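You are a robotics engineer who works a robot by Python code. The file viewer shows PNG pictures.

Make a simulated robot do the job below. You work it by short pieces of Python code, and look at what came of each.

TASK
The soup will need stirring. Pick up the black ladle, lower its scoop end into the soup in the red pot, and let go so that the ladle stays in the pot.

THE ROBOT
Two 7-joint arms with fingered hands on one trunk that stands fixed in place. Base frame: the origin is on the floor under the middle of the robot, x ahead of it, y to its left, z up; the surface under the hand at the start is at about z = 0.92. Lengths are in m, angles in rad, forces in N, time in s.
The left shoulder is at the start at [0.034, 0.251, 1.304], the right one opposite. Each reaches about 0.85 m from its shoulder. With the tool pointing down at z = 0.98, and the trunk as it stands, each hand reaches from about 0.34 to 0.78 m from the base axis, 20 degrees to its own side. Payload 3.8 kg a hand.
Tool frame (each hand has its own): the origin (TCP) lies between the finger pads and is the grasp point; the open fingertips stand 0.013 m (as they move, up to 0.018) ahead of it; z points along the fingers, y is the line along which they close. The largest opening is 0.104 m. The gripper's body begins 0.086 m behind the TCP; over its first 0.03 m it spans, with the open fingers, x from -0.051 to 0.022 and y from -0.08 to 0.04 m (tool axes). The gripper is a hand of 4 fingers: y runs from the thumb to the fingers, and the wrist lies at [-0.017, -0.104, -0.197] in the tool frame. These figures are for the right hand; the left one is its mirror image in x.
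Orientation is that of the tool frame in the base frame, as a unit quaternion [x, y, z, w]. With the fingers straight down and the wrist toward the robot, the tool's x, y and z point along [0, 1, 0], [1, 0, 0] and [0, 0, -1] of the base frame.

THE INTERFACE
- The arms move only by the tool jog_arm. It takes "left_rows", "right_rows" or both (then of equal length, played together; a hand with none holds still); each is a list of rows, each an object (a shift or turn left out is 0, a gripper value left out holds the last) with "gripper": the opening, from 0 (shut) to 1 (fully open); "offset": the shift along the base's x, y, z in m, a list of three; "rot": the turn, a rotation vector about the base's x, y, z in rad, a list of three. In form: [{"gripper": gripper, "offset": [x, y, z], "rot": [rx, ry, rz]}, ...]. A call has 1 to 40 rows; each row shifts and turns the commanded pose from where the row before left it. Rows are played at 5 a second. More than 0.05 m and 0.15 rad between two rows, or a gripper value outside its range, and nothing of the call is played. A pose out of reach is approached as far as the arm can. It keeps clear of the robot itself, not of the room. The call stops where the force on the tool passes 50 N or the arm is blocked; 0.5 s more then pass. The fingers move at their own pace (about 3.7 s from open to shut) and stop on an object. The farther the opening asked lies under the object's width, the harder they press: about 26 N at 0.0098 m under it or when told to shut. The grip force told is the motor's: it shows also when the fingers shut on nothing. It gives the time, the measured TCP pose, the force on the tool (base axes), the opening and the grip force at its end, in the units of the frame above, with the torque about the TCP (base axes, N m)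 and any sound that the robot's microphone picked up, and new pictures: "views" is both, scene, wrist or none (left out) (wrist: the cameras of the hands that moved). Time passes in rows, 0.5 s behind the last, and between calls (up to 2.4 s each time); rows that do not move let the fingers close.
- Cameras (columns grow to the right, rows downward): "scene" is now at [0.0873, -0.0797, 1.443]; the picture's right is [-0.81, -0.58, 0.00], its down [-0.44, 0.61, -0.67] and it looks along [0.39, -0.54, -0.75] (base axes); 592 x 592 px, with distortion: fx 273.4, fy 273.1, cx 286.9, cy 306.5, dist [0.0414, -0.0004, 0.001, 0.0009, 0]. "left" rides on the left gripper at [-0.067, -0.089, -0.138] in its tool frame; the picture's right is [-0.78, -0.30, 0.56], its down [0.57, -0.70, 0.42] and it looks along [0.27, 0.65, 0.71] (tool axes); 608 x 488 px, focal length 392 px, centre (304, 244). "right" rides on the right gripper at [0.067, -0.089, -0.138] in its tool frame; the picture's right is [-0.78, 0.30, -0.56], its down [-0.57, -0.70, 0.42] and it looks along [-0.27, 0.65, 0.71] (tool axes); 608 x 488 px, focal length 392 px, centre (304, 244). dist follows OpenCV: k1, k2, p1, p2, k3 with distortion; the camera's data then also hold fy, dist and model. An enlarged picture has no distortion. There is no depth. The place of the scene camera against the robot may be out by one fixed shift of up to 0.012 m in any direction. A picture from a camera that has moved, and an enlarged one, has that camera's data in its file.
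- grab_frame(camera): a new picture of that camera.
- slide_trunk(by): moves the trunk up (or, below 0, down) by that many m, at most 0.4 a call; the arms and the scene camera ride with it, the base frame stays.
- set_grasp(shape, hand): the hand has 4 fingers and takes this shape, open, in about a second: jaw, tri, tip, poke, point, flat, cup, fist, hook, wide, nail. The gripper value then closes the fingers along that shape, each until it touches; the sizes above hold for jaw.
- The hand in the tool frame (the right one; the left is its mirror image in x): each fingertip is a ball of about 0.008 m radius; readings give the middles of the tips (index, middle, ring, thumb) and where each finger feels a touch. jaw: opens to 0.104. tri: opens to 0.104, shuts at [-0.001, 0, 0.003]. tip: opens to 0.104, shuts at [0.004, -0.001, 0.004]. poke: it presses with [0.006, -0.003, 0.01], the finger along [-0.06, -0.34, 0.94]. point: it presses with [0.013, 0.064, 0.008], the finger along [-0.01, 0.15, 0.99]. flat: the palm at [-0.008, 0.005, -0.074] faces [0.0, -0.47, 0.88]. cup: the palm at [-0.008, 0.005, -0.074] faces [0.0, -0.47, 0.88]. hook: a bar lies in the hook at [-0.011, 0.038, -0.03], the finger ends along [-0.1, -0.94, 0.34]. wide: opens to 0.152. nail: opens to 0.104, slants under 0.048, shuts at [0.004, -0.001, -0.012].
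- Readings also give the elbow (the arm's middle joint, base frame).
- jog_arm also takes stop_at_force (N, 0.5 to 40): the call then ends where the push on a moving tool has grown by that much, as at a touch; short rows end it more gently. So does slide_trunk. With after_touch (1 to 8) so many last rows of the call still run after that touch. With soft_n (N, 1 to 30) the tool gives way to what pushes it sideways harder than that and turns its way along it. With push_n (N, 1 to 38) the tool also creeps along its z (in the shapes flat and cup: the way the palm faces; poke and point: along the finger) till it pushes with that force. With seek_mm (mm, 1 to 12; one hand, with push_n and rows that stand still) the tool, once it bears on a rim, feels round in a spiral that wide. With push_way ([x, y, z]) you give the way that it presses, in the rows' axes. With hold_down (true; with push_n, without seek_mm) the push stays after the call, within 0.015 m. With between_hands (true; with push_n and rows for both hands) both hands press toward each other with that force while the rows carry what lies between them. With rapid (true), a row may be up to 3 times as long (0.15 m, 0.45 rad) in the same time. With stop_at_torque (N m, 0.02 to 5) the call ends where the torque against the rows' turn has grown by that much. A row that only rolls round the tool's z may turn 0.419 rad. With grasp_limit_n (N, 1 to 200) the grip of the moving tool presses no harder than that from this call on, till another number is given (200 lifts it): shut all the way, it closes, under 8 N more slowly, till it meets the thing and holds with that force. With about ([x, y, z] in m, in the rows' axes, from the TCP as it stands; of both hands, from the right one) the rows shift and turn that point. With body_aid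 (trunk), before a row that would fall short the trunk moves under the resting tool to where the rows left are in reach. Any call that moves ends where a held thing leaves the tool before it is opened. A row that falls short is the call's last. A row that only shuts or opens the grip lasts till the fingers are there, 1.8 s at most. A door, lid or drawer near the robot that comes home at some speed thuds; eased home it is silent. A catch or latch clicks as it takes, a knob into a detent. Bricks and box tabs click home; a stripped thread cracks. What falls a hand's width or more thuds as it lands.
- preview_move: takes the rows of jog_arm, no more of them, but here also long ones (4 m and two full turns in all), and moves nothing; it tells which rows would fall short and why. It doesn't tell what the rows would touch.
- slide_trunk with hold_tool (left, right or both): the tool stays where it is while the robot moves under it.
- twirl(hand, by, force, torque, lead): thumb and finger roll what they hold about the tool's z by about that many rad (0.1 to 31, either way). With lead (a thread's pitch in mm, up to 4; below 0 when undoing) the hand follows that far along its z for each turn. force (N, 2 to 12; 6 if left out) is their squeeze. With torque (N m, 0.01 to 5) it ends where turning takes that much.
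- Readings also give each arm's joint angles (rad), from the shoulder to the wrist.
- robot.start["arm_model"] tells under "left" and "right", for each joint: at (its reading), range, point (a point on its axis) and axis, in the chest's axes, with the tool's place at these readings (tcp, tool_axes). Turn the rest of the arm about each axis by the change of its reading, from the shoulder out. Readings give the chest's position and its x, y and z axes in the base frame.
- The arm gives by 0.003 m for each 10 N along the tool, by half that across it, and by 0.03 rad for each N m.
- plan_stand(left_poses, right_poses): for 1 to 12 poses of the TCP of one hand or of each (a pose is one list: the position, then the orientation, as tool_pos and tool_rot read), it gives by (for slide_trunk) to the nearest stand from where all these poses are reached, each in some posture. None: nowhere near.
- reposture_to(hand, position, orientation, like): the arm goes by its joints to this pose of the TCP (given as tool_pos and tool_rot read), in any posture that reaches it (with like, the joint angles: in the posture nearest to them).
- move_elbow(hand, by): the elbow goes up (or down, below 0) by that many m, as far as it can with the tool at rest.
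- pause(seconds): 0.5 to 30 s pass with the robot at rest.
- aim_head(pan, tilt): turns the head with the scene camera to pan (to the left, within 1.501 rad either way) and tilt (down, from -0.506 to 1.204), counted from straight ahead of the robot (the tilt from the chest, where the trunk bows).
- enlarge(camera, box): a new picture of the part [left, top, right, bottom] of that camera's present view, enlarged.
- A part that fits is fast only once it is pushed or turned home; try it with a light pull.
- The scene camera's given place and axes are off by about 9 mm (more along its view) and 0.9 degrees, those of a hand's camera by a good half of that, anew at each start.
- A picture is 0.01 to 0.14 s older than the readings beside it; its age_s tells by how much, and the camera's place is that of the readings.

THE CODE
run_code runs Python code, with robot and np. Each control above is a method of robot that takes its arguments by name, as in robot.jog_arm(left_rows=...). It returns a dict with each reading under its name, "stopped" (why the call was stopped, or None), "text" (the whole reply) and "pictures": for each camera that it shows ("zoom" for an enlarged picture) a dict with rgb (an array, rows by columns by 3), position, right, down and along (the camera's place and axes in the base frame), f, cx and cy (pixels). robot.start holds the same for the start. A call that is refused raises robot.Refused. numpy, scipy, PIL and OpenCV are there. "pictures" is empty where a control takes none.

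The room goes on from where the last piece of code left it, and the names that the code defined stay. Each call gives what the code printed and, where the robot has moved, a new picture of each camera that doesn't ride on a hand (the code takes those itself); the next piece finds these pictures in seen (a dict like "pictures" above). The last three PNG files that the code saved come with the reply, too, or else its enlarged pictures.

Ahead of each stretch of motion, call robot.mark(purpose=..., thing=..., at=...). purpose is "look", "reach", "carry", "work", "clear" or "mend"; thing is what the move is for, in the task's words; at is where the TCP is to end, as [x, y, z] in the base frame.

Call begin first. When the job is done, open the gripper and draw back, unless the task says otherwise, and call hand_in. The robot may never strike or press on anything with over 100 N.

Request:
begin()

```text
The code runs in /workdir/runs/start0.
t: 0.0
left_tool_pos: [0.4292, -0.0517, 1.2574]
left_tool_rot: [0.707, 0.707, 0.0, -0.001]
left_wrist_force: [0.6, 0.1, -0.1]
left_ft_torque: [0.0, -0.01, 0.01]
left_opening: 0.1037
left_grasp_force: 0.0
left_shape: jaw
left_fingertips: [[-0.012, 0.059, 0.0031], [0.0109, 0.06, 0.004], [0.0355, 0.0599, 0.0003], [0.0004, -0.0601, 0.0017]]
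left_joint angles: [1.934, 0.124, -1.41, 1.803, 1.283, -1.754, 1.628]
left_elbow: [0.3364, 0.2575, 1.4123]
right_tool_pos: [0.3602, -0.4382, 1.2972]
right_tool_rot: [0.706, 0.708, 0.0, -0.002]
right_wrist_force: [-0.4, 0.7, 0.8]
right_ft_torque: [0.02, 0.02, -0.01]
right_opening: 0.1036
right_grasp_force: 0.2
right_shape: jaw
right_fingertips: [[0.0112, 0.0591, 0.0032], [-0.0118, 0.0594, 0.0037], [-0.0355, 0.0594, 0.0009], [0.0006, -0.0595, 0.0008]]
right_joint angles: [0.096, 1.504, 0.7, 2.128, -1.56, 1.693, -2.625]
right_elbow: [0.0598, -0.5739, 1.3035]
trunk travel left (down, up): [-0.455, 0.301]
chest position: [0.0166, -0.0034, 1.3037]
chest axes: [[0.9992, 0.0003, -0.0404], [-0.0002, 1.0, 0.0016], [0.0404, -0.0016, 0.9992]]
head pan, tilt: [-0.949, 0.841]
at 0 s; pictures: scene
```

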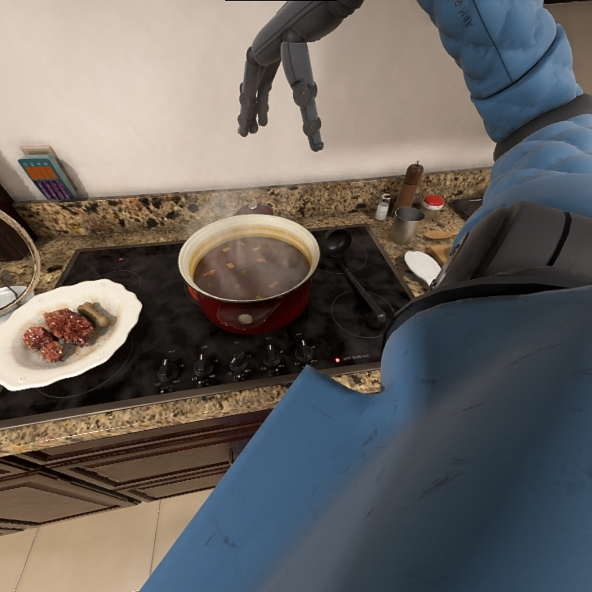

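```python
from PIL import Image
import json
s=robot.start
print(s.keys())
p=s['pictures']['scene']
print({k:v for k,v in p.items() if k!='rgb'})
print(s['arm_model'])
z=robot.enlarge(camera='scene',box=[290,200,430,340])
print({k:v for k,v in z['pictures']['zoom'].items() if k!='rgb'})
Z1=z['pictures']['zoom']
Image.fromarray(Z1['rgb']).save('z1.png')
r=robot.grab_frame(camera='right'); R0=r['pictures']['right']; Image.fromarray(R0['rgb']).save('r0.png')
r=robot.grab_frame(camera='left'); L0=r['pictures']['left']; Image.fromarray(L0['rgb']).save('l0.png')
for q in (R0,L0): print({k:v for k,v in q.items() if k!='rgb'})
```

```text
dict_keys(['stopped', 'text', 't', 'left_tool_pos', 'left_tool_rot', 'left_wrist_force', 'left_ft_torque', 'left_opening', 'left_grasp_force', 'left_shape', 'left_fingertips', 'left_joint angles', 'left_elbow', 'right_tool_pos', 'right_tool_rot', 'right_wrist_force', 'right_ft_torque', 'right_opening', 'right_grasp_force', 'right_shape', 'right_fingertips', 'right_joint angles', 'right_elbow', 'trunk travel left (down, up)', 'chest position', 'chest axes', 'head pan, tilt', 'pictures', 'arm_model'])
{'position': array([ 0.0873, -0.0797,  1.443 ]), 'right': array([-0.8131, -0.5821,  0.001 ]), 'down': array([-0.4353,  0.6069, -0.665 ]), 'along': array([ 0.3865, -0.5412, -0.7469]), 'f': 273.4, 'cx': 286.9, 'cy': 306.5, 'fy': 273.1, 'dist': array([ 0.0414, -0.0004,  0.001 ,  0.0009,  0.    ]), 'model': 'radial', 'age_s': 0.039}
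{'left': {'at': [1.93348, 0.12357, -1.41005, 1.80327, 1.28282, -1.75406, 1.62822], 'range': [[-1.15192, 2.96706], [-0.40143, 2.56563], [-2.56563, 2.56563], [0.03491, 2.51327], [-2.86234, 2.86234], [-2.00713, 2.00713], [-3.00197, 3.00197]], 'point': [[0.0168, 0.1837, 0.0005], [0.0168, 0.2528, 0.0003], [0.1065, 0.2647, 0.0346], [0.3174, 0.2637, 0.1203], [0.3293, 0.1671, 0.142], [0.2972, -0.0315, 0.1638], [0.3321, -0.0316, 0.1213]], 'axis': [[-0.0001, -1.0, 0.0016], [-0.357, 0.0015, 0.9341], [-0.927, -0.1237, -0.3541], [0.3708, -0.1604, -0.9148], [0.1587, 0.9814, -0.1078], [-0.7721, 0.0553, -0.6331], [-0.634, 0.0017, 0.7733]], 'slides': [False, False, False, False, False, False, False], 'tcp': [0.4096, -0.0488, -0.0282], 'tool_axes': [[-0.0005, 1.0, -0.0026], [0.9992, 0.0006, 0.0409], [0.0409, -0.0026, -0.9992]]}, 'right': {'at': [0.09634, 1.50378, 0.69935, 2.12773, -1.56032, 1.69314, -2.6255], 'range': [[-1.15192, 2.96706], [-0.40143, 2.56563], [-2.56563, 2.56563], [0.03491, 2.51327], [-2.86234, 2.86234], [-2.00713, 2.00713], [-3.00197, 3.00197]], 'point': [[0.0168, -0.1795, 0.001], [0.0168, -0.2485, 0.0012], [0.0174, -0.345, -0.0051], [0.0396, -0.5715, 0.0013], [0.1068, -0.5504, 0.0719], [0.226, -0.4508, 0.2016], [0.2609, -0.4509, 0.1591]], 'axis': [[-0.0001, -1.0, 0.0016], [-0.9951, -0.0001, -0.0987], [0.0065, -0.9979, -0.0651], [-0.7159, -0.0501, 0.6964], [0.5892, 0.4918, 0.641], [-0.3821, 0.8687, -0.3152], [0.6347, -0.0012, -0.7728]], 'slides': [False, False, False, False, False, False, False], 'tcp': [0.3386, -0.4344, 0.0096], 'tool_axes': [[-0.001, 1.0, -0.0023], [0.9991, 0.0011, 0.0418], [0.0418, -0.0023, -0.9991]]}}
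{'position': array([ 0.0873, -0.0797,  1.443 ]), 'right': array([-0.8131, -0.5821,  0.001 ]), 'down': array([-0.4353,  0.6069, -0.665 ]), 'along': array([ 0.3865, -0.5412, -0.7469]), 'f': 1159.6, 'cx': -10.1, 'cy': 449.9, 'age_s': 0.039}
{'position': array([ 0.2709, -0.3717,  1.4369]), 'right': array([ 0.2976, -0.7756,  0.5567]), 'down': array([-0.7014, -0.5732, -0.4237]), 'along': array([ 0.6478, -0.2643, -0.7146]), 'f': 391.8, 'cx': 304.0, 'cy': 244.0, 'age_s': 0.038}
{'position': array([ 0.3413, -0.1212,  1.3942]), 'right': array([-0.2975, -0.7755, -0.5568]), 'down': array([-0.7027,  0.5727, -0.4222]), 'along': array([ 0.6464,  0.2656, -0.7153]), 'f': 391.8, 'cx': 304.0, 'cy': 244.0, 'age_s': 0.022}
at 0 s; pictures: z1.png, r0.png, l0.png
```

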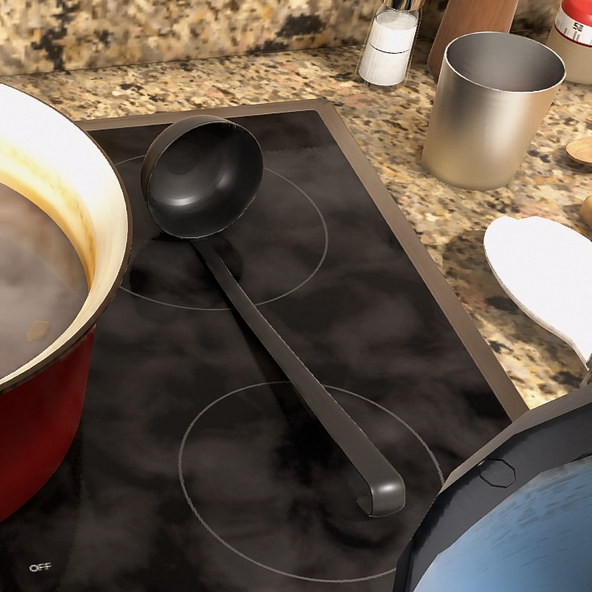

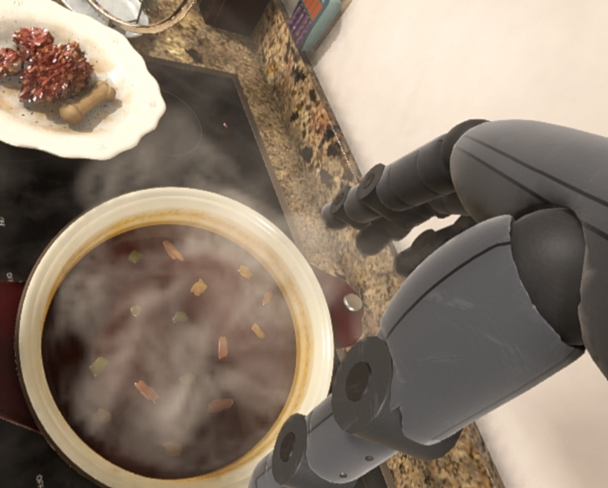

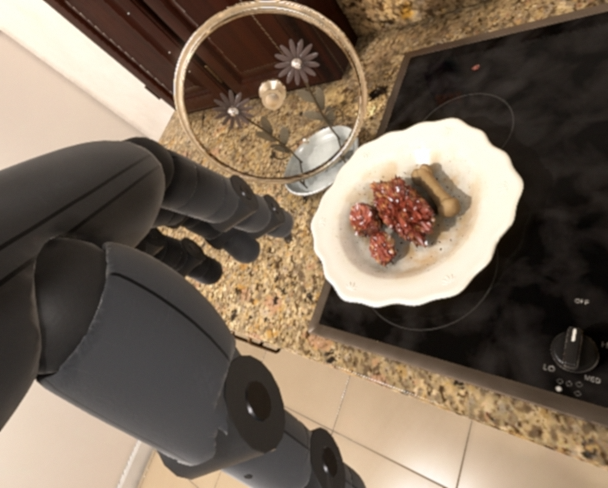

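```python
import cv2
from scipy.spatial.transform import Rotation as Rot
def ray(p,u,v):
    if 'dist' in p and p.get('dist') is not None:
        K=np.array([[p['f'],0,p['cx']],[0,p.get('fy',p['f']),p['cy']],[0,0,1.]])
        x,y=cv2.undistortPoints(np.array([[[u,v]]],float),K,np.array(p['dist'],float))[0,0]
    else:
        x=(u-p['cx'])/p['f'];y=(v-p['cy'])/p['f']
    d=np.array(p['along'])+x*np.array(p['right'])+y*np.array(p['down'])
    return np.array(p['position']),d/np.linalg.norm(d)
def onz(p,u,v,z):
    o,d=ray(p,u,v); return o+d*(z-o[2])/d[2]
def proj(p,X):
    X=np.atleast_2d(X)-np.array(p['position'])
    c=np.stack([X@p['right'],X@p['down'],X@p['along']],1)
    if 'dist' in p and p.get('dist') is not None:
        K=np.array([[p['f'],0,p['cx']],[0,p.get('fy',p['f']),p['cy']],[0,0,1.]])
        return cv2.projectPoints(c,np.zeros(3),np.zeros(3),K,np.array(p['dist'],float))[0][:,0]
    return np.stack([p['cx']+p['f']*c[:,0]/c[:,2],p['cy']+p['f']*c[:,1]/c[:,2]],1)
def tri(obs):
    A=np.zeros((3,3));b=np.zeros(3)
    rs=[ray(*o) for o in obs]
    for o,d in rs:
        M=np.eye(3)-np.outer(d,d);A+=M;b+=M@o
    X=np.linalg.solve(A,b)
    return X,[float(np.linalg.norm(np.cross(X-o,d))) for o,d in rs]
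np.set_printoptions(precision=4,suppress=True)
S0=robot.start['pictures']['scene']
Z2=robot.enlarge(camera='scene',box=[165,185,335,355])['pictures']['zoom']
Image.fromarray(Z2['rgb']).save('z2.png')
Z3=robot.enlarge(camera='scene',box=[310,220,410,320+0])['pictures']['zoom']
Image.fromarray(Z3['rgb']).save('z3.png')
Z4=robot.enlarge(camera='right',box=[0,160,400,480])['pictures']['zoom']
Image.fromarray(Z4['rgb']).save('z4.png')
for n,(u,v) in dict(bowl=(203,178),neck=(200,240),end=(388,490),hook=(365,510),hobcorner=(325,99),hobedge=(525,410),cup=(470,180)).items():
    print(n,onz(Z1,u,v,0.925),onz(Z1,u,v,0.96))
print(onz(S0,250,258,1.04),onz(S0,0,430,.92),onz(S0,380,368,.92),onz(S0,76,249,.92))
print(tri([(S0,76,249),(R0,241,73)]), Z4['rgb'].shape)
```

```text
bowl [ 0.3847 -0.7728  0.925 ] [ 0.3646 -0.726   0.96  ]
neck [ 0.3503 -0.7054  0.925 ] [ 0.3325 -0.6631  0.96  ]
end [ 0.1494 -0.5644  0.925 ] [ 0.1452 -0.5316  0.96  ]
hook [ 0.1542 -0.5427  0.925 ] [ 0.1497 -0.5114  0.96  ]
hobcorner [ 0.3563 -0.9279  0.925 ] [ 0.3382 -0.8706  0.96  ]
hobedge [ 0.1061 -0.6744  0.925 ] [ 0.1048 -0.6342  0.96  ]
cup [ 0.2196 -0.8881  0.925 ] [ 0.2107 -0.8335  0.96  ]
[ 0.4546 -0.4451  1.04  ] [0.6003 0.0739 0.92  ] [ 0.0959 -0.4316  0.92  ] [ 1.0208 -0.2745  0.92  ]
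(array([ 1.0398, -0.2781,  0.9104]), [0.0009168621879778847, 0.0009168621879777682]) (488, 608, 3)
at 0 s; pictures: z2.png, z3.png, z4.png
```

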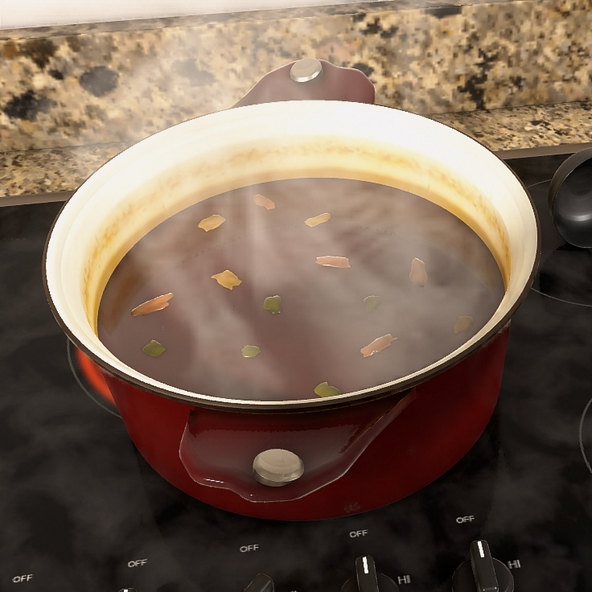

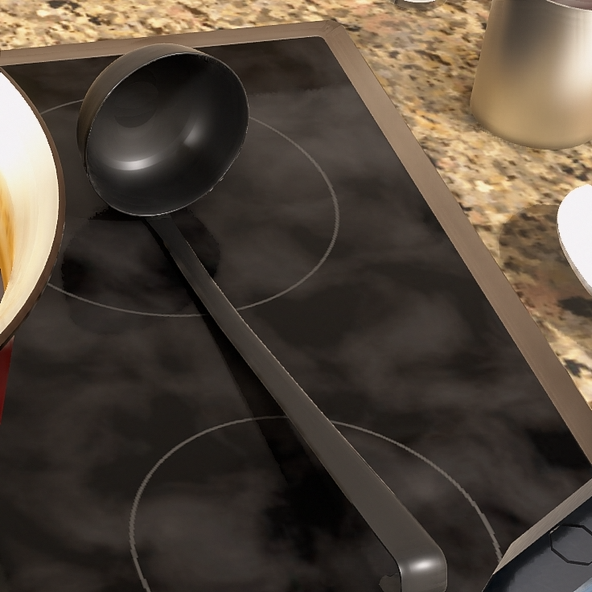

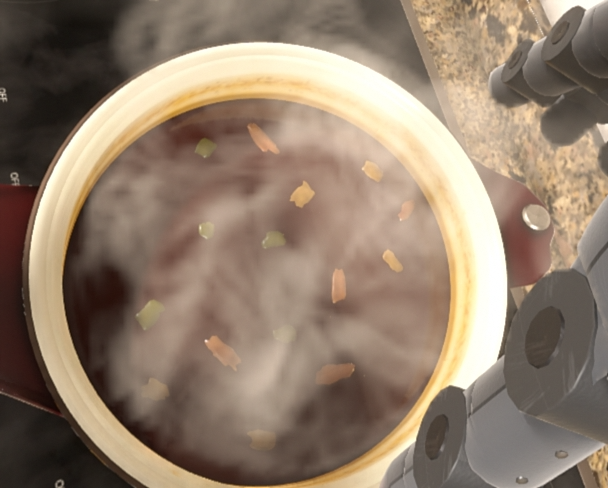

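```python
pairs=[((153,304),(263,138)),((153,348),(205,147)),((250,351),(206,230)),((273,303),(273,240)),((227,279),(302,194)),((211,222),(372,171)),((264,202),(406,210)),((317,219),(392,261)),((333,262),(338,285)),((418,271),(335,373)),((378,345),(222,352)),((326,389),(150,314)),((306,69),(536,217))]
for a,b in pairs: print(tri([(Z2,*a),(Z4,*b)]))
from scipy.optimize import least_squares
rimA=[(43,270),(60,212),(110,160),(180,121),(250,104),(320,99),(400,110),(470,141),(520,186),(542,250),(520,310),(470,359),(400,392),(300,408),(200,403),(120,373),(70,329)]
rimB=[(264,41),(180,54),(100,103),(50,170),(25,260),(35,350),(70,425),(120,472),(350,58),(430,113),(483,186),(506,270),(500,335)]
def res(x):
    r=[]
    for p,pts in((Z2,rimA),(Z4,rimB)):
        for u,v in pts:
            X=onz(p,u,v,x[2]); r.append(np.hypot(*(X[:2]-x[:2]))-x[3])
    return r
f=least_squares(res,[.45,-.44,1.04,.13]);print(f.x,np.round(f.fun,4))
for p,pts in((Z2,rimA),(Z4,rimB)):
  for zz in (1.04,1.05,1.06,1.07):
    g=least_squares(lambda x:[np.hypot(*(onz(p,u,v,zz)[:2]-x[:2]))-x[2] for u,v in pts],[.45,-.44,.13]);print(zz,g.x,np.abs(g.fun).max())
print(tri([(S0,76,249),(R0,241,73),(L0,405,52)]))
Z5=robot.enlarge(camera='scene',box=[340,275,400,335])['pictures']['zoom']
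Z6=robot.enlarge(camera='scene',box=[310,220,370,280])['pictures']['zoom']
def bright(p,n,g=0.55):
    Image.fromarray((255*(p['rgb']/255.)**g).astype(np.uint8)).save(n)
bright(Z5,'z5.png');bright(Z6,'z6.png')
Z7=robot.enlarge(camera='scene',box=[300,140,520,400])['pictures']['zoom']
bright(Z7,'z7.png',.8)
```

```text
(array([ 0.528 , -0.3779,  1.0045]), [0.0011770837419118154, 0.0011770837419118095])
(array([ 0.4948, -0.3472,  1.0049]), [0.0019178775728972497, 0.0019178775728971734])
(array([ 0.4414, -0.3827,  1.0046]), [0.002003341723566987, 0.002003341723567087])
(array([ 0.4602, -0.4265,  1.0053]), [0.001875523933497884, 0.001875523933497704])
(array([ 0.5054, -0.4276,  1.004 ]), [0.0013423823921783543, 0.0013423823921783764])
(array([ 0.561 , -0.4692,  1.004 ]), [0.0014696747237695987, 0.001469674723769566])
(array([ 0.548 , -0.5133,  1.0022]), [0.0011313165422962017, 0.0011313165422962184])
(array([ 0.4992, -0.52  ,  1.0031]), [0.0018236757780025182, 0.0018236757780024173])
(array([ 0.4575, -0.4877,  1.0025]), [0.0016460471573495467, 0.00164604715734951])
(array([ 0.4   , -0.514 ,  1.0044]), [0.002151689158400588, 0.0021516891584006065])
(array([ 0.3767, -0.4363,  1.0047]), [0.0019458666491987164, 0.0019458666491988467])
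(array([ 0.3766, -0.3839,  1.007 ]), [0.0028402323748947063, 0.0028402323748946876])
(array([ 0.5791, -0.6077,  1.0615]), [0.0005757261357251757, 0.0005757261357254138])
[ 0.4494 -0.4458  1.0617  0.1595] [ 0.0009  0.0008  0.0007  0.0038  0.0025  0.002  -0.0004 -0.0046 -0.0043
 -0.001   0.0006  0.0025  0.0024 -0.0002  0.0004 -0.0008 -0.002  -0.0021
 -0.0016 -0.0013 -0.0007  0.0002  0.0008  0.0019  0.0007 -0.001  -0.0023
  0.0003  0.0019 -0.0003]
1.04 [ 0.471  -0.466   0.1688] 0.004224244723050052
1.05 [ 0.4615 -0.4564  0.1646] 0.004119424831303342
1.06 [ 0.452  -0.4469  0.1604] 0.00401460490894881
1.07 [ 0.4424 -0.4373  0.1562] 0.003909784966943719
1.04 [ 0.4581 -0.4514  0.1689] 0.001521693897002796
1.05 [ 0.4534 -0.4493  0.1646] 0.0014833542234199137
1.06 [ 0.4487 -0.4473  0.1603] 0.0014450146505694539
1.07 [ 0.444  -0.4453  0.1561] 0.00140667514101242
(array([ 1.0229, -0.2784,  0.9168]), [0.0037405509343295174, 0.005296212987427798, 0.0073636184117052104])
at 0 s; pictures: z5.png, z6.png, z7.png
```

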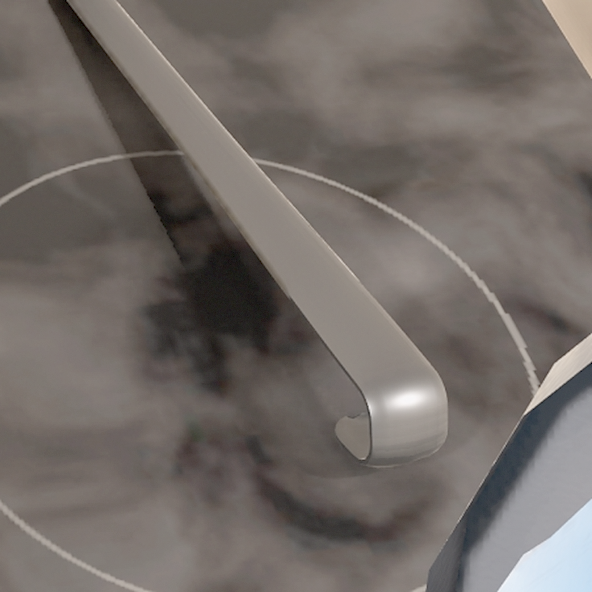

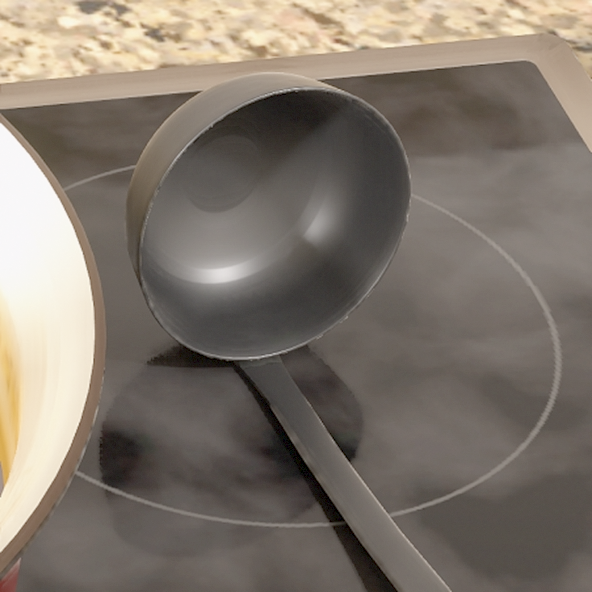

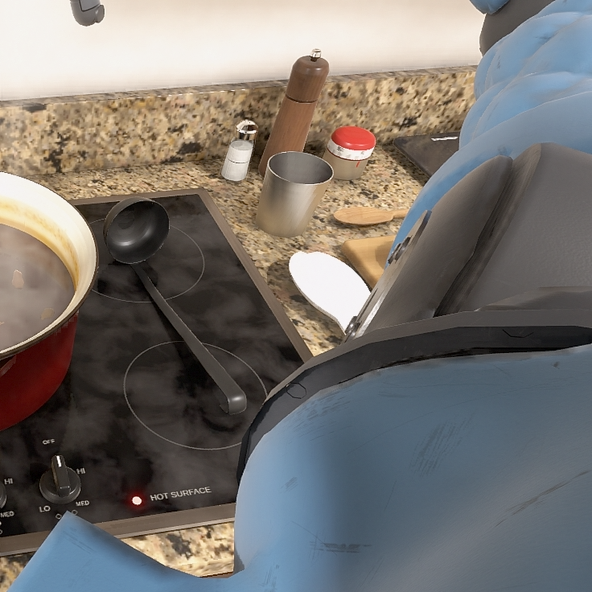

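```python
rim=[(310,88),(360,101),(395,135),(411,185),(405,230),(380,280),(340,323),(290,351),(240,360),(195,350),(160,320),(141,275),(143,230),(165,180),(205,135),(255,101)]
def nrm(az,el): return np.array([np.cos(az)*np.cos(el),np.sin(az)*np.cos(el),np.sin(el)])
def fitrim(zc,az0,el0):
    def res(x):
        c=np.array([x[0],x[1],zc]);n=nrm(x[2],x[3]);r=[]
        for u,v in rim:
            o,d=ray(Z6,u,v);X=o+d*((c-o)@n)/(d@n);r.append(np.linalg.norm(X-c)-x[4])
        return r
    c0=onz(Z6,275,225,zc)
    f=least_squares(res,[c0[0],c0[1],az0,el0,.045]);return f
for az0,el0 in((2.6,.3),(1.2,1.)):
    f=fitrim(0.97,az0,el0);print(f.x,np.degrees(f.x[2:4]),np.abs(f.fun).max())
f=fitrim(0.97,2.6,.3)
c=np.array([*f.x[:2],.97]);n=nrm(*f.x[2:4])
o,d=ray(Z6,260,359);N=o+d*((c-o)@n)/(d@n);print('neck',N)
m=np.cross(n,N-c);m/=np.linalg.norm(m);print('sym normal',m)
m2=np.cross(n,[0,0,-1]);m2/=np.linalg.norm(m2)
for mm in(m,m2):
  for p,u,v in[(Z6,260,362),(Z6,320,460),(Z6,420,590),(Z5,90,0),(Z5,220,160),(Z5,325,290),(Z5,400,385),(Z5,408,440)]:
    o,d=ray(p,u,v);print(o+d*((c-o)@mm)/(d@mm))
  print()
# reflection
o,d=ray(Z6,268,215);o2,d2=ray(Z6,232,450)
for zh in(.917,.925):
    om=o2.copy();om[2]=2*zh-om[2];dm=d2*[1,1,-1]
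    A=sum(np.eye(3)-np.outer(k,k) for k in(d,dm));b=(np.eye(3)-np.outer(d,d))@o+(np.eye(3)-np.outer(dm,dm))@om
    print(np.linalg.solve(A,b))
ims=[robot.enlarge(camera='scene',box=[305,220,425,340])['pictures']['zoom'] for i in range(3)]
Z8=ims[0];a=np.mean([i['rgb'] for i in ims],0)
Image.fromarray(np.clip(a*3.2,0,255).astype(np.uint8)).resize((1184,1184),Image.BICUBIC).save('z8.png')
```

```text
[ 0.3548 -0.7093  2.4775  0.151   0.0429] [141.9517   8.6536] 0.0006851875942142163
[ 0.3573 -0.7107  1.1543  0.8579  0.043 ] [66.1377 49.1512] 0.0007519244321038537
neck [ 0.3509 -0.7038  0.9275]
sym normal [-0.621  -0.7826 -0.0439]
[ 0.3506 -0.7035  0.9266]
[ 0.3146 -0.6749  0.9251]
[ 0.2631 -0.6343  0.9315]
[ 0.2812 -0.6486  0.9296]
[ 0.2208 -0.6013  0.9393]
[ 0.1781 -0.5677  0.946 ]
[ 0.1502 -0.5458  0.9498]
[ 0.143  -0.5396  0.9404]

[ 0.3522 -0.7072  0.9236]
[ 0.3162 -0.6791  0.9215]
[ 0.2644 -0.6385  0.9276]
[ 0.2826 -0.6528  0.9259]
[ 0.2219 -0.6052  0.9355]
[ 0.1788 -0.5716  0.9421]
[ 0.1507 -0.5496  0.9458]
[ 0.1435 -0.5439  0.9356]

[ 0.3643 -0.7242  0.9626]
[ 0.3601 -0.7144  0.9699]
at 0 s; pictures: z8.png
```

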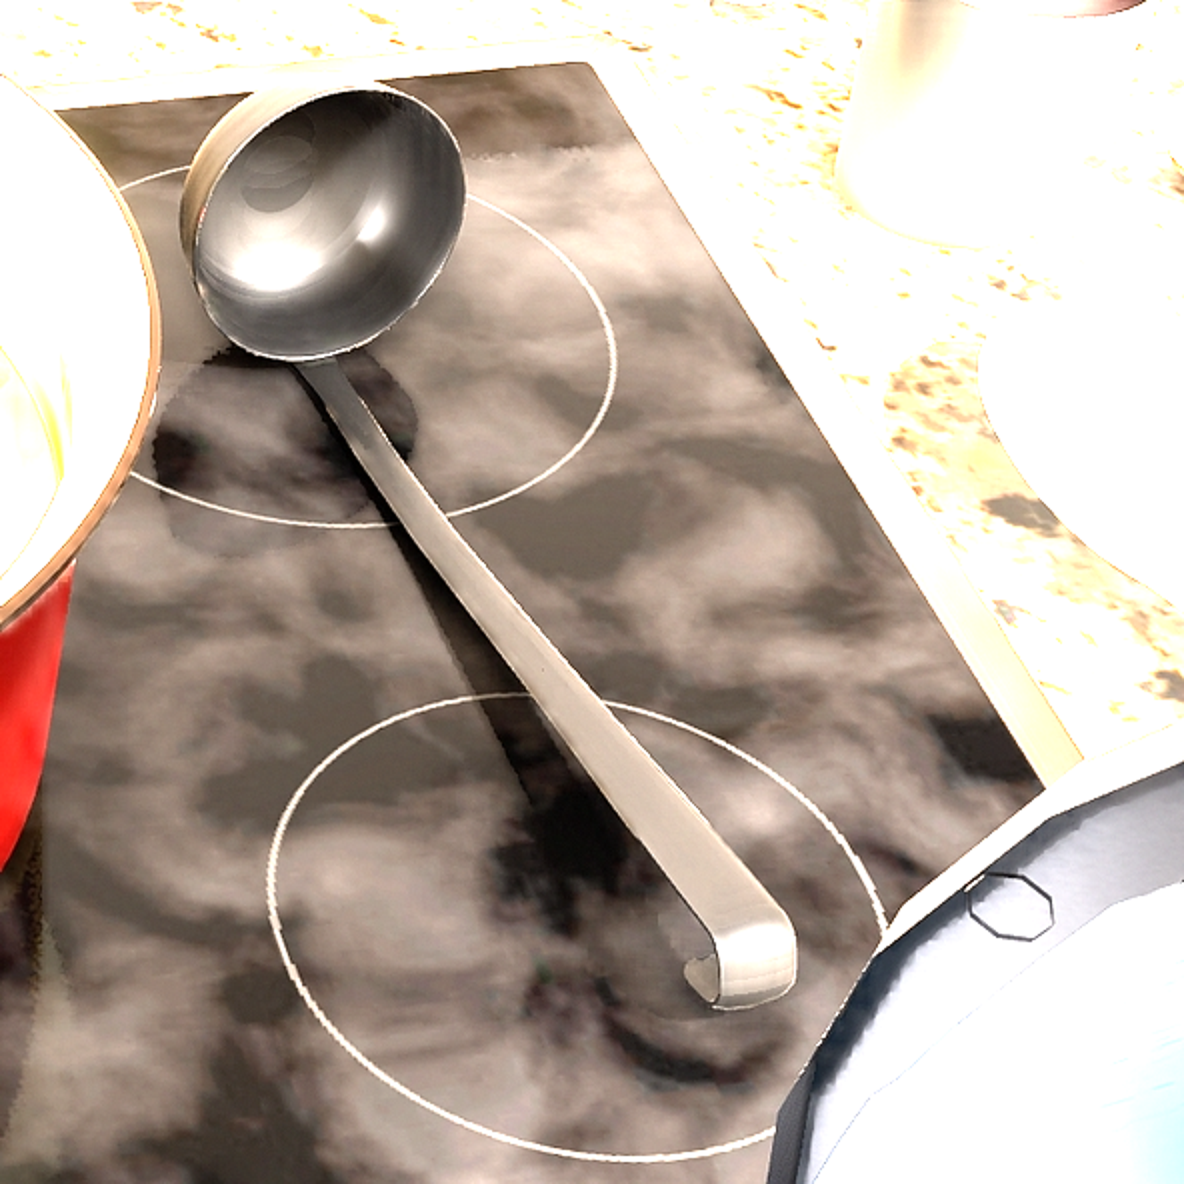

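```python
def Rtool(alpha,tilt):
    # y azimuth alpha; tilt>0 raises tool +x
    y=np.array([np.cos(alpha),np.sin(alpha),0]);z=np.array([0,0,-1.]);x=np.cross(y,z)
    x2=x*np.cos(tilt)-z*np.sin(tilt);z2=np.cross(x2,y)
    return Rot.from_matrix(np.stack([x2,y,z2],1))
cur=robot.start
def pose(r): return np.array(r['right_tool_pos']),Rot.from_quat(r['right_tool_rot'])
def longrows(P0,R0_,wps):
    rows=[]
    for P,R in wps:
        rows.append(dict(offset=(np.array(P)-P0).tolist(),rot=(R*R0_.inv()).as_rotvec().tolist()));P0=np.array(P);R0_=R
    return rows
P0,Q0=pose(cur)
D=np.radians
G=np.array([0.21,-0.593,0.94]);PC=np.array([0.449,-0.446])
for name,al,sg in(('A',52,1),('B',-128,-1)):
    for haz in ((142,110,90,60,45) if sg>0 else (142,180,225,250)):
        a2=haz-90*sg
        E=np.array([*(PC+0.165*np.array([np.cos(D(haz)),np.sin(D(haz))])),1.085])
        w=[(G+[0,0,.12],Rtool(D(al),sg*D(8))),(G,Rtool(D(al),sg*D(8))),(G+[0,0,.22],Rtool(D(al),sg*D(12))),(E+[0,0,.14],Rtool(D(a2),sg*D(35))),(E,Rtool(D(a2),sg*D(50)))]
        r=robot.preview_move(right_rows=longrows(P0,Q0,w))
        print(name,haz,r['text'][:700]);
print(r.keys())
```

```text
A 142 right hand would fall short: row 1, 2, 3, 4, 5 (row 1: joint 7 at its end (1 is at the shoulder); short by 0.244 m and 0.681 rad; another posture of the arm reaches the last pose; with body_aid the robot looks for a place from which the rows are in reach)
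right fingertips at the last pose, as now bent (base frame): [[0.345, -0.291, 1.093], [0.357, -0.299, 1.075], [0.371, -0.311, 1.059], [0.279, -0.39, 1.085]]
A 110 right hand would fall short: row 1, 2, 3, 4 (row 1: joint 7 at its end (1 is at the shoulder); short by 0.244 m and 0.681 rad; another posture of the arm reaches the last pose; with body_aid the robot looks for a place from which the rows are in reach)
right fingertips at the last pose, as now bent (base frame): [[0.442, -0.261, 1.093], [0.448, -0.274, 1.075], [0.453, -0.291, 1.059], [0.333, -0.31, 1.085]]
A 90 right hand would fall short: row 1, 2, 3, 4 (row 1: joint 7 at its end (1 is at the shoulder); short by 0.244 m and 0.681 rad; another posture of the arm reaches the last pose; with body_aid the robot looks for a place from which the rows are in reach)
right fingertips at the last pose, as now bent (base frame): [[0.506, -0.27, 1.093], [0.507, -0.284, 1.075], [0.506, -0.303, 1.059], [0.387, -0.279, 1.085]]
A 60 right hand would fall short: row 1, 2, 3, 4 (row 1: joint 7 at its end (1 is at the shoulder); short by 0.244 m and 0.681 rad; another posture of the arm reaches the last pose; with body_aid the robot looks for a place from which the rows are in reach)
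right fingertips at the last pose, as now bent (base frame): [[0.585, -0.323, 1.093], [0.579, -0.336, 1.075], [0.569, -0.351, 1.059], [0.478, -0.271, 1.085]]
A 45 right hand would fall short: row 1, 2, 3, 4 (row 1: joint 7 at its end (1 is at the shoulder); short by 0.244 m and 0.681 rad; another posture of the arm reaches the last pose; with body_aid the robot looks for a place from which the rows are in reach)
right fingertips at the last pose, as now bent (base frame): [[0.612, -0.363, 1.093], [0.603, -0.374, 1.075], [0.589, -0.386, 1.059], [0.522, -0.285, 1.085]]
B 142 right hand would fall short: row 1, 2, 3, 4, 5 (row 1: joint 1, 6 at its end (1 is at the shoulder); short by 0.134 m and 0.942 rad; another posture of the arm reaches the last pose; with body_aid the robot looks for a place from which the rows are in reach)
right fingertips at the last pose, as now bent (base frame): [[0.285, -0.393, 1.075], [0.272, -0.385, 1.092], [0.263, -0.376, 1.113], [0.353, -0.296, 1.085]]
B 180 right hand would fall short: row 1, 2, 3, 4, 5 (row 1: joint 1, 6 at its end (1 is at the shoulder); short by 0.134 m and 0.942 rad; another posture of the arm reaches the last pose; with body_aid the robot looks for a place from which the rows are in reach)
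right fingertips at the last pose, as now bent (base frame): [[0.287, -0.504, 1.075], [0.272, -0.505, 1.092], [0.259, -0.504, 1.113], [0.281, -0.385, 1.085]]
B 225 right hand would fall short: row 1, 2, 3, 4, 5 (row 1: joint 1, 6 at its end (1 is at the shoulder); short by 0.134 m and 0.942 rad; another posture of the arm reaches the last pose; with body_aid the robot looks for a place from which the rows are in reach)
right fingertips at the last pose, as now bent (base frame): [[0.375, -0.6, 1.075], [0.365, -0.611, 1.092], [0.356, -0.619, 1.113], [0.287, -0.52, 1.085]]
B 250 right hand would fall short: row 1, 2, 3, 4, 5 (row 1: joint 1, 6 at its end (1 is at the shoulder); short by 0.134 m and 0.942 rad; another posture of the arm reaches the last pose; with body_aid the robot looks for a place from which the rows are in reach)
right fingertips at the last pose, as now bent (base frame): [[0.448, -0.615, 1.075], [0.443, -0.63, 1.092], [0.438, -0.641, 1.113], [0.334, -0.58, 1.085]]
dict_keys(['stopped', 'text', 'right hand would fall short', 'right fingertips at the last pose, as now bent (base frame)', 'pictures'])
at 0 s; pictures: scene
```

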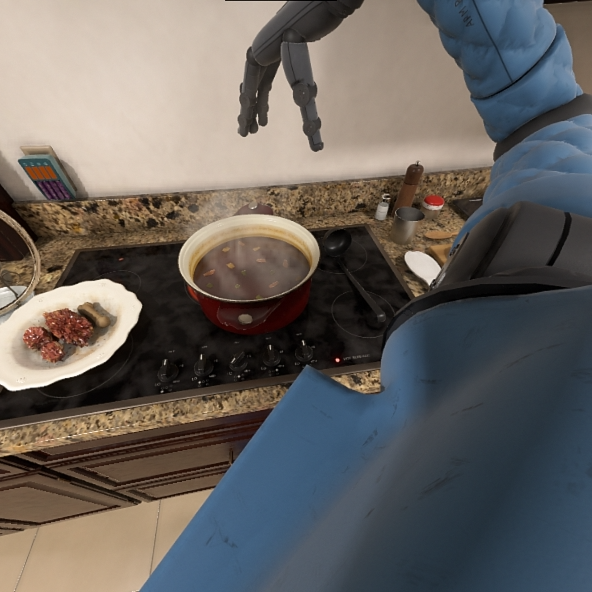

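```python
AM=robot.start['arm_model']['right']
at=np.array(AM['at']);rng=np.array(AM['range']);pts=np.array(AM['point']);axs=np.array(AM['axis']);axs/=np.linalg.norm(axs,axis=1)[:,None]
CP=np.array(robot.start['chest position']);CA=np.array(robot.start['chest axes']).T
T0=np.array(AM['tool_axes']).T
def rodr(a,t):
    K=np.array([[0,-a[2],a[1]],[a[2],0,-a[0]],[-a[1],a[0],0]]);return np.eye(3)+np.sin(t)*K+(1-np.cos(t))*K@K
def fk(q,dz=0,full=False):
    R=CA.copy();t=CP+[0,0,dz];P=[];A=[]
    for i in range(7):
        P.append(R@pts[i]+t);A.append(R@axs[i])
        Ri=rodr(axs[i],q[i]-at[i]);t=t+R@(pts[i]-Ri@pts[i]);R=R@Ri
    p=R@np.array(AM['tcp'])+t
    return (p,R@T0,np.array(P),np.array(A)) if full else (p,R@T0)
q0=np.array(robot.start['right_joint angles'])
print(fk(q0,full=True))
def ik(P,R,q,dz=0,it=80):
    q=q.copy();Rm=R.as_matrix()
    for k in range(it):
        p,r,PP,AA=fk(q,dz,True)
        e=np.r_[P-p,0.3*Rot.from_matrix(Rm@r.T).as_rotvec()]
        if np.linalg.norm(e)<3e-4: break
        J=np.r_[np.cross(AA,p-PP).T,0.3*AA.T]
        dq=J.T@np.linalg.solve(J@J.T+1e-4*np.eye(6),e)
        sat=((q<=rng[:,0]+.021)&(dq<0))|((q>=rng[:,1]-.021)&(dq>0))
        if sat.any():
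            J[:,sat]=0;dq=J.T@np.linalg.solve(J@J.T+1e-4*np.eye(6),e)
        dq*=min(1,.4/np.abs(dq).max())
        q=np.clip(q+dq,rng[:,0]+.02,rng[:,1]-.02)
    return q,np.linalg.norm(e)
rs=np.random.default_rng(0)
def sols(P,R,dz=0,n=60):
    out=[]
    for i in range(n):
        q,e=ik(P,R,rs.uniform(rng[:,0],rng[:,1]),dz)
        if e<1e-3: out.append((np.minimum(q-rng[:,0],rng[:,1]-q).min(),q))
    out.sort(key=lambda a:-a[0]);keep=[]
    for m,q in out:
        if all(np.abs(q-k).max()>.6 for _,k in keep): keep.append((m,q))
    return keep
for name,al,sg in(('A',52,1),('B',-128,-1)):
    print(name)
    for m,q in sols(G,Rtool(D(al),sg*D(8))): print(round(m,2),q,fk(q,0,True)[2][3])
print('start')
for m,q in sols(P0,Q0): print(round(m,2),q,fk(q,0,True)[2][3])
```

```text
(array([ 0.3554, -0.4376,  1.299 ]), array([[-0.0013,  1.    ,  0.0017],
       [ 1.    ,  0.0013, -0.0005],
       [-0.0005,  0.0017, -1.    ]]), array([[ 0.0335, -0.1829,  1.3037],
       [ 0.0335, -0.2519,  1.3038],
       [ 0.0338, -0.3484,  1.2974],
       [ 0.0563, -0.5749,  1.3026],
       [ 0.1263, -0.5538,  1.3704],
       [ 0.2506, -0.4544,  1.4954],
       [ 0.2837, -0.4544,  1.4515]]), array([[ 0.0002, -1.    ,  0.    ],
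       [-0.9983, -0.0002, -0.0581],
       [ 0.004 , -0.9978, -0.0667],
       [-0.6874, -0.0512,  0.7245],
       [ 0.6143,  0.4913,  0.6175],
       [-0.3949,  0.8689, -0.2984],
       [ 0.6032,  0.0003, -0.7976]]))
A
0.76 [ 1.0082  1.8032 -1.7538  1.4481 -0.4732  1.0129  1.2955] [-0.0076 -0.5724  1.3252]
0.45 [-0.6997  0.9723  0.8002  1.4484 -1.3369  1.5358  1.7138] [-0.0615 -0.5302  1.1684]
0.35 [-0.8063  2.0939 -0.7918  1.4484 -2.4645 -1.0845 -2.6163] [ 0.1541 -0.5418  1.3832]
0.31 [1.8641 0.7845 2.2548 1.4485 1.2073 1.4217 0.2698] [ 0.2433 -0.4959  1.3392]
0.27 [ 2.6624  2.2951 -2.2921  1.4486 -1.5466  1.7329  1.7396] [-0.0469 -0.5081  1.1227]
0.25 [ 2.0614  1.9909 -2.3174  1.4484 -1.0264  1.2817  1.6089] [-0.0582 -0.5552  1.2367]
0.23 [-0.9198  2.1524 -0.7962  1.4485  0.805   1.1452  0.451 ] [ 0.1758 -0.533   1.3786]
0.23 [ 2.708   2.3218 -2.2767  1.4488  1.549  -1.7766 -1.4016] [-0.0418 -0.503   1.1135]
0.15 [ 2.5739  1.1509  2.3172  1.449  -2.7145 -1.     -2.4581] [ 0.1135 -0.5552  1.384 ]
0.13 [ 1.8508  0.7763  2.2491  1.4493 -1.9192 -1.4338 -2.8765] [ 0.2455 -0.4942  1.337 ]
0.09 [-1.0573  1.1417  0.8189  1.4487  2.0985 -1.2935 -1.5253] [-0.059  -0.5541  1.2333]
0.07 [-0.2724  0.7276  0.9308  1.4486  1.3756 -1.9343 -1.4201] [-0.0183 -0.484   1.0841]
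0.02 [2.9462 1.2587 2.1741 1.4495 0.1132 0.9507 0.8962] [ 0.0673 -0.5663  1.3735]
B
0.46 [ 0.1434  1.6771 -0.7604  1.9368 -1.9344  1.5517 -0.5111] [ 0.0533 -0.5747  1.3198]
0.4 [ 1.6538  0.0073  2.1646  1.9371  1.1517  0.4641 -2.4656] [ 0.3561 -0.2787  1.3018]
0.38 [ 0.9201  1.6419 -1.4771  1.9367 -1.9841  1.6259 -0.5415] [ 0.0402 -0.5756  1.3017]
0.36 [ 1.7013  0.0408  2.2081  1.9369 -2.0896 -0.4084  0.7438] [ 0.3549 -0.2888  1.3159]
0.36 [ 1.2671  1.6446 -1.8038  1.938   1.1402 -1.6503  2.5899] [ 0.0358 -0.5756  1.2956]
0.35 [-0.1508  1.7303 -0.5189  1.9373  1.249  -1.4855  2.6546] [ 0.0656 -0.5726  1.335 ]
0.32 [ 0.5292 -0.077   1.1116  1.9371  2.0262  1.684  -2.4422] [ 0.1977 -0.2534  1.0248]
0.25 [ 0.7198 -0.151   1.2894  1.9368 -1.2511 -1.4818  0.6176] [ 0.2435 -0.2314  1.0582]
0.25 [ 1.8233  1.6703 -2.3171  1.9371 -2.0395  1.7023 -0.5776] [ 0.0275 -0.5749  1.2818]
0.22 [-0.9158  1.3991  0.4933  1.9373 -2.1066  1.7858 -0.6242] [ 0.0149 -0.572   1.2585]
0.09 [-0.6542  1.2603  0.3541  1.9375  0.909  -1.9197  2.4227] [-0.0017 -0.562   1.2177]
0.07 [ 2.0288  0.3626  2.4952  1.9375 -0.7116  0.2954 -0.8795] [ 0.3125 -0.3829  1.4025]
0.05 [-0.9239  2.518  -0.4974  1.937  -1.3022  0.5821 -0.4602] [ 0.2563 -0.4517  1.4275]
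0.03 [ 1.878   0.1935  2.3662  1.9379 -2.8274 -0.2427  1.3557] [ 0.3402 -0.3342  1.3665]
0.03 [ 2.0757  0.4226  2.5346  1.9373  2.2186 -0.3539  2.4337] [ 0.3007 -0.3995  1.4113]
0.02 [ 2.0907  1.7078 -2.5456  1.9378  1.0667 -1.7483  2.5398] [ 0.0203 -0.5736  1.2691]
start
0.4 [ 1.4928  1.6197 -0.7718  2.114   1.6239 -1.5863  0.5088] [ 0.0408 -0.575   1.3242]
0.39 [ 2.2306  1.6045 -1.4875  2.1139  1.6069 -1.6218  0.5103] [ 0.0472 -0.5752  1.3165]
0.37 [-0.599   1.5361  1.349   2.114  -1.5404  1.6331 -2.6312] [ 0.0494 -0.5752  1.3141]
0.37 [ 2.5635  1.6054 -1.8128  2.1135 -1.5406  1.634  -2.6313] [ 0.0495 -0.5751  1.3138]
0.37 [ 1.9037  1.6072 -1.1686  2.1134 -1.5288  1.6092 -2.6322] [ 0.045  -0.5751  1.3192]
0.36 [-0.1993  1.5288  0.9613  2.1148  1.5928 -1.6515  0.5112] [ 0.0526 -0.5751  1.3102]
0.33 [ 0.1417  1.5126  0.6349  2.1138 -1.5614  1.6759 -2.6304] [ 0.0574 -0.5748  1.305 ]
0.15 [ 0.6647  1.3504  0.2272  2.1143  1.4888 -1.8606  0.5047] [ 0.0944 -0.568   1.2688]
0.14 [ 0.5237  2.3093 -0.3044  2.1139 -1.0381  0.8505 -2.863 ] [-0.0399 -0.4964  1.5031]
0.14 [ 0.468   2.428  -0.3464  2.1142  2.2433 -0.7397  0.1724] [-0.0401 -0.4707  1.5309]
0.11 [ 2.8558  1.6099 -2.0972  2.114   1.5951 -1.6465  0.5111] [ 0.0518 -0.5751  1.3111]
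0.07 [ 2.6498 -0.3362  1.8978  2.1135 -1.8106 -1.229  -1.6735] [ 0.2001 -0.172   1.5696]
0.06 [ 2.0098 -0.3448  1.2728  2.1138  1.6598  1.8735  1.4197] [ 0.3181 -0.1694  1.434 ]
0.04 [ 1.9212 -0.3151  1.1863  2.1135 -1.4312 -1.9681 -1.7098] [ 0.3298 -0.178   1.4112]
0.03 [ 2.9363 -0.1961  2.176   2.1139  1.105   0.9173  1.5975] [ 0.1271 -0.213   1.6112]
0.02 [-1.1319  1.5349  1.8698  2.1146  1.6106 -1.6133  0.51  ] [ 0.0456 -0.5752  1.3183]
at 0 s; pictures: none, as the robot has not moved
```

```python
def best(P,R,dz,qs):
    out=[]
    for i in range(25):
        q,e=ik(P,R,np.clip(qs+rs.normal(0,.5,7)*(i>0),rng[:,0],rng[:,1]),dz)
        if e<1e-3 and q[5]>0 and q[4]<0.3: out.append((np.minimum(q-rng[:,0],rng[:,1]-q).min(),q))
    if not out: return None
    m,q=max(out,key=lambda a:a[0]);PP=fk(q,dz,True)[2]
    return f"{m:.2f} {np.round(q,2)} el {np.round(PP[3],2)} wr {np.round(PP[5],2)}"
qs=np.array([0.14,1.4,-.3,1.8,-1.9,1.5,-.8])
for dz in(0,.08,.15,.22):
    print('dz',dz)
    print(' grasp',best(G,Rtool(D(-128),D(-8)),dz,qs))
    print(' above',best(G+[0,0,.1],Rtool(D(-128),D(-8)),dz,qs))
    for haz in(180,205,225,250,270):
        E=np.array([*(PC+0.165*np.array([np.cos(D(haz)),np.sin(D(haz))])),1.085])
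        print(' ',haz,best(E,Rtool(D(haz+90),D(-48)),dz,qs))
        print('     up',best(E+[0,0,.10],Rtool(D(haz+90),D(-25)),dz,qs))
```

```text
dz 0
 grasp 0.58 [-0.36  1.82 -0.39  1.94 -1.83  1.39 -0.46] el [ 0.09 -0.57  1.36] wr [ 0.28 -0.52  1.14]
 above 0.45 [ 0.06  2.02 -0.63  2.06 -1.66  1.47 -0.57] el [ 0.05 -0.55  1.43] wr [ 0.28 -0.52  1.24]
  180 0.20 [-0.86  2.37  0.37  1.93 -1.31  1.81 -1.11] el [ 0.24 -0.47  1.43] wr [ 0.42 -0.34  1.23]
     up 0.21 [-0.28  2.28  0.23  2.19 -1.33  1.8  -0.99] el [ 0.13 -0.49  1.5 ] wr [ 0.35 -0.34  1.37]
  205 0.27 [-0.74  2.27  0.24  2.06 -1.76  1.73 -1.39] el [ 0.2  -0.49  1.43] wr [ 0.38 -0.36  1.23]
     up 0.21 [-0.03  2.36 -0.14  2.24 -1.63  1.44 -1.45] el [ 0.08 -0.48  1.53] wr [ 0.32 -0.39  1.37]
  225 0.37 [-0.62  2.2   0.1   2.11 -2.1   1.58 -1.64] el [ 0.17 -0.51  1.44] wr [ 0.35 -0.39  1.23]
     up 0.33 [ 0.13  2.22 -0.29  2.19 -1.88  1.29 -1.83] el [ 0.04 -0.51  1.49] wr [ 0.31 -0.44  1.37]
  250 0.39 [-0.48  2.11 -0.07  2.07 -2.47  1.27 -1.92] el [ 0.14 -0.53  1.43] wr [ 0.34 -0.44  1.23]
     up 0.51 [ 0.51  1.82 -0.43  2.01 -2.08  1.27 -2.49] el [ 0.03 -0.57  1.38] wr [ 0.32 -0.5   1.37]
  270 0.19 [-0.39  1.94 -0.07  1.98 -2.68  0.99 -2.25] el [ 0.11 -0.55  1.39] wr [ 0.34 -0.48  1.23]
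     up 0.19 [ 0.06  2.08 -0.29  1.8  -1.76  0.67 -2.82] el [ 0.06 -0.54  1.46] wr [ 0.34 -0.54  1.37]
dz 0.08
 grasp 0.54 [ 0.77  1.49 -1.51  1.76 -2.05  1.47 -0.48] el [ 0.07 -0.57  1.34] wr [ 0.28 -0.52  1.14]
 above 0.54 [-0.12  1.8  -0.54  1.97 -1.84  1.46 -0.49] el [ 0.07 -0.57  1.44] wr [ 0.28 -0.52  1.24]
  180 0.11 [ 1.87  0.92 -2.44  1.83 -1.53  1.9  -1.03] el [ 0.24 -0.5   1.42] wr [ 0.42 -0.34  1.23]
     up 0.29 [-0.54  2.2   0.27  2.21 -1.49  1.71 -0.84] el [ 0.16 -0.51  1.53] wr [ 0.35 -0.34  1.37]
  205 0.16 [-1.    2.4   0.2   1.97 -1.76  1.52 -1.25] el [ 0.26 -0.47  1.48] wr [ 0.38 -0.36  1.23]
     up 0.23 [-0.24  1.89  0.07  2.27 -1.98  1.78 -1.38] el [ 0.09 -0.56  1.47] wr [ 0.32 -0.39  1.37]
  225 0.22 [-0.93  2.28  0.14  2.01 -2.16  1.46 -1.44] el [ 0.23 -0.49  1.48] wr [ 0.35 -0.39  1.23]
     up 0.30 [ 0.82  1.67 -0.87  2.21 -2.3   1.69 -1.94] el [ 0.04 -0.58  1.4 ] wr [ 0.31 -0.44  1.37]
  250 0.27 [-0.85  2.15  0.05  1.98 -2.59  1.23 -1.7 ] el [ 0.19 -0.52  1.47] wr [ 0.34 -0.44  1.23]
     up 0.49 [ 1.32  1.68 -1.35  2.03 -2.31  1.27 -2.45] el [ 0.03 -0.58  1.39] wr [ 0.32 -0.5   1.37]
  270 None
     up 0.44 [-0.18  2.12 -0.34  1.83 -2.08  0.46 -2.42] el [ 0.1  -0.53  1.54] wr [ 0.34 -0.54  1.37]
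dz 0.15
 grasp 0.67 [ 0.7   1.33 -1.57  1.56 -2.08  1.33 -0.46] el [ 0.1  -0.56  1.37] wr [ 0.28 -0.52  1.14]
 above 0.48 [ 0.76  1.55 -1.43  1.84 -2.03  1.52 -0.5 ] el [ 0.06 -0.57  1.43] wr [ 0.28 -0.52  1.24]
  180 0.09 [ 1.5   0.93 -2.16  1.7  -1.7   1.92 -1.03] el [ 0.24 -0.5   1.41] wr [ 0.42 -0.34  1.23]
     up 0.34 [-0.79  2.21  0.31  2.18 -1.61  1.6  -0.74] el [ 0.2  -0.51  1.57] wr [ 0.35 -0.34  1.37]
  205 0.12 [ 1.68  0.98 -2.45  1.83 -2.04  1.75 -1.29] el [ 0.23 -0.51  1.45] wr [ 0.38 -0.36  1.23]
     up 0.28 [-0.54  2.04  0.04  2.23 -2.04  1.52 -1.16] el [ 0.14 -0.54  1.56] wr [ 0.32 -0.39  1.37]
  225 0.23 [ 1.25  1.22 -1.88  1.87 -2.6   1.78 -1.75] el [ 0.16 -0.55  1.4 ] wr [ 0.35 -0.39  1.23]
     up 0.34 [ 1.3   1.61 -1.56  2.17 -2.45  1.6  -1.83] el [ 0.05 -0.58  1.45] wr [ 0.31 -0.44  1.37]
  250 0.14 [ 1.68 -0.09  2.43  1.84 -2.7   0.58 -0.19] el [ 0.36 -0.24  1.45] wr [ 0.34 -0.44  1.23]
     up 0.43 [-0.14  1.88 -0.35  1.99 -2.43  0.92 -1.99] el [ 0.08 -0.56  1.54] wr [ 0.32 -0.5   1.37]
  270 None
     up 0.52 [-0.33  1.9  -0.19  1.79 -2.34  0.55 -2.34] el [ 0.1  -0.56  1.54] wr [ 0.34 -0.54  1.37]
dz 0.22
 grasp 0.70 [ 0.46  1.13 -1.35  1.29 -2.16  1.27 -0.53] el [ 0.11 -0.53  1.38] wr [ 0.28 -0.52  1.14]
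 above 0.66 [ 1.    1.39 -1.86  1.65 -2.03  1.34 -0.44] el [ 0.1  -0.56  1.47] wr [ 0.28 -0.52  1.24]
  180 0.10 [ 1.19  0.88 -1.92  1.5  -1.87  1.91 -1.08] el [ 0.24 -0.48  1.42] wr [ 0.42 -0.34  1.23]
     up 0.16 [-0.99  2.39  0.22  2.08 -1.62  1.32 -0.64] el [ 0.25 -0.47  1.62] wr [ 0.35 -0.34  1.37]
  205 0.28 [ 1.4   0.92 -2.28  1.64 -2.13  1.69 -1.29] el [ 0.24 -0.49  1.46] wr [ 0.38 -0.36  1.23]
     up 0.27 [-0.88  2.12  0.13  2.14 -2.12  1.38 -0.99] el [ 0.19 -0.52  1.61] wr [ 0.32 -0.39  1.37]
  225 0.29 [ 1.23  1.07 -2.06  1.68 -2.57  1.63 -1.59] el [ 0.19 -0.52  1.45] wr [ 0.35 -0.39  1.23]
     up 0.41 [-0.74  2.15 -0.11  2.08 -2.39  1.1  -1.19] el [ 0.18 -0.52  1.63] wr [ 0.31 -0.44  1.37]
  250 0.05 [ 1.26 -0.26  2.12  1.65 -2.81  0.42  0.36] el [ 0.33 -0.19  1.4 ] wr [ 0.34 -0.44  1.23]
     up 0.25 [-0.6   1.67  0.07  1.9  -2.62  0.97 -2.  ] el [ 0.08 -0.57  1.53] wr [ 0.32 -0.5   1.37]
  270 None
     up 0.38 [ 0.38  1.48 -0.74  1.71 -2.48  0.72 -2.61] el [ 0.07 -0.57  1.49] wr [ 0.34 -0.54  1.37]
at 0 s; pictures: none, as the robot has not moved
```

```python
def pv(w,P=None,Q=None,show=True):
    P=P0 if P is None else P;Q=Q0 if Q is None else Q
    r=robot.preview_move(right_rows=longrows(P,Q,w));t=r['text'].split('\n')[0]
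    return t
def interp(Pa,Qa,Pb,Qb,n):
    rv=(Qb*Qa.inv()).as_rotvec()
    return [(Pa+(Pb-Pa)*k/n,Rot.from_rotvec(rv*k/n)*Qa) for k in range(1,n+1)]
QG=Rtool(D(-128),D(-8))
for hh in(.12,.06,0.0):
    print(hh,pv(interp(P0,Q0,G+[0,0,hh],QG,12)))
def rel(haz,tilt=48):
    E=np.array([*(PC+0.165*np.array([np.cos(D(haz)),np.sin(D(haz))])),1.085])
    return [(G+[0,0,.2],Rtool(D(-124),D(-10))),(E+[0,0,.10],Rtool(D(haz+90),D(-22))),(E,Rtool(D(haz+90),D(-tilt)))]
for mid,al in(([.25,-.62,1.2],-50),([.25,-.62,1.15],-30),([.3,-.55,1.28],-90),([.24,-.68,1.15],-70),([.21,-.6,1.08],-60)):
    w=[(np.array(mid),Rtool(D(al),D(-4))),(G+[0,0,.06],QG),(G,QG)]
    print(mid,al,pv(w+rel(235)))
```

```text
0.12 right hand would fall short: row 7, 8, 9, 10, 11, 12 (row 7: joint 1, 6 at its end (1 is at the shoulder); short by 0.006 m and 0.052 rad; another posture of the arm reaches the last pose; with body_aid the robot looks for a place from which the rows are in reach)
0.06 every row is in reach
0.0 every row is in reach
[0.25, -0.62, 1.2] -50 right hand would fall short: row 4, 5 (row 4: joint 1, 6 at its end (1 is at the shoulder); short by 0.12 m and 0.035 rad; another posture of the arm reaches the last pose; with body_aid the robot looks for a place from which the rows are in reach)
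[0.25, -0.62, 1.15] -30 right hand would fall short: row 4, 5 (row 4: joint 1, 6 at its end (1 is at the shoulder); short by 0.121 m and 0.035 rad; another posture of the arm reaches the last pose; with body_aid the robot looks for a place from which the rows are in reach)
[0.3, -0.55, 1.28] -90 right hand would fall short: row 1, 2, 3, 4, 5 (row 1: joint 1, 6 at its end (1 is at the shoulder); short by 0.062 m and 0.768 rad; another posture of the arm reaches the last pose; with body_aid the robot looks for a place from which the rows are in reach)
[0.24, -0.68, 1.15] -70 right hand would fall short: row 4, 5 (row 4: joint 1, 6 at its end (1 is at the shoulder); short by 0.12 m and 0.035 rad; another posture of the arm reaches the last pose; with body_aid the robot looks for a place from which the rows are in reach)
[0.21, -0.6, 1.08] -60 right hand would fall short: row 4, 5 (row 4: joint 1, 6 at its end (1 is at the shoulder); short by 0.119 m and 0.035 rad; another posture of the arm reaches the last pose; with body_aid the robot looks for a place from which the rows are in reach)
at 0 s; pictures: scene
```

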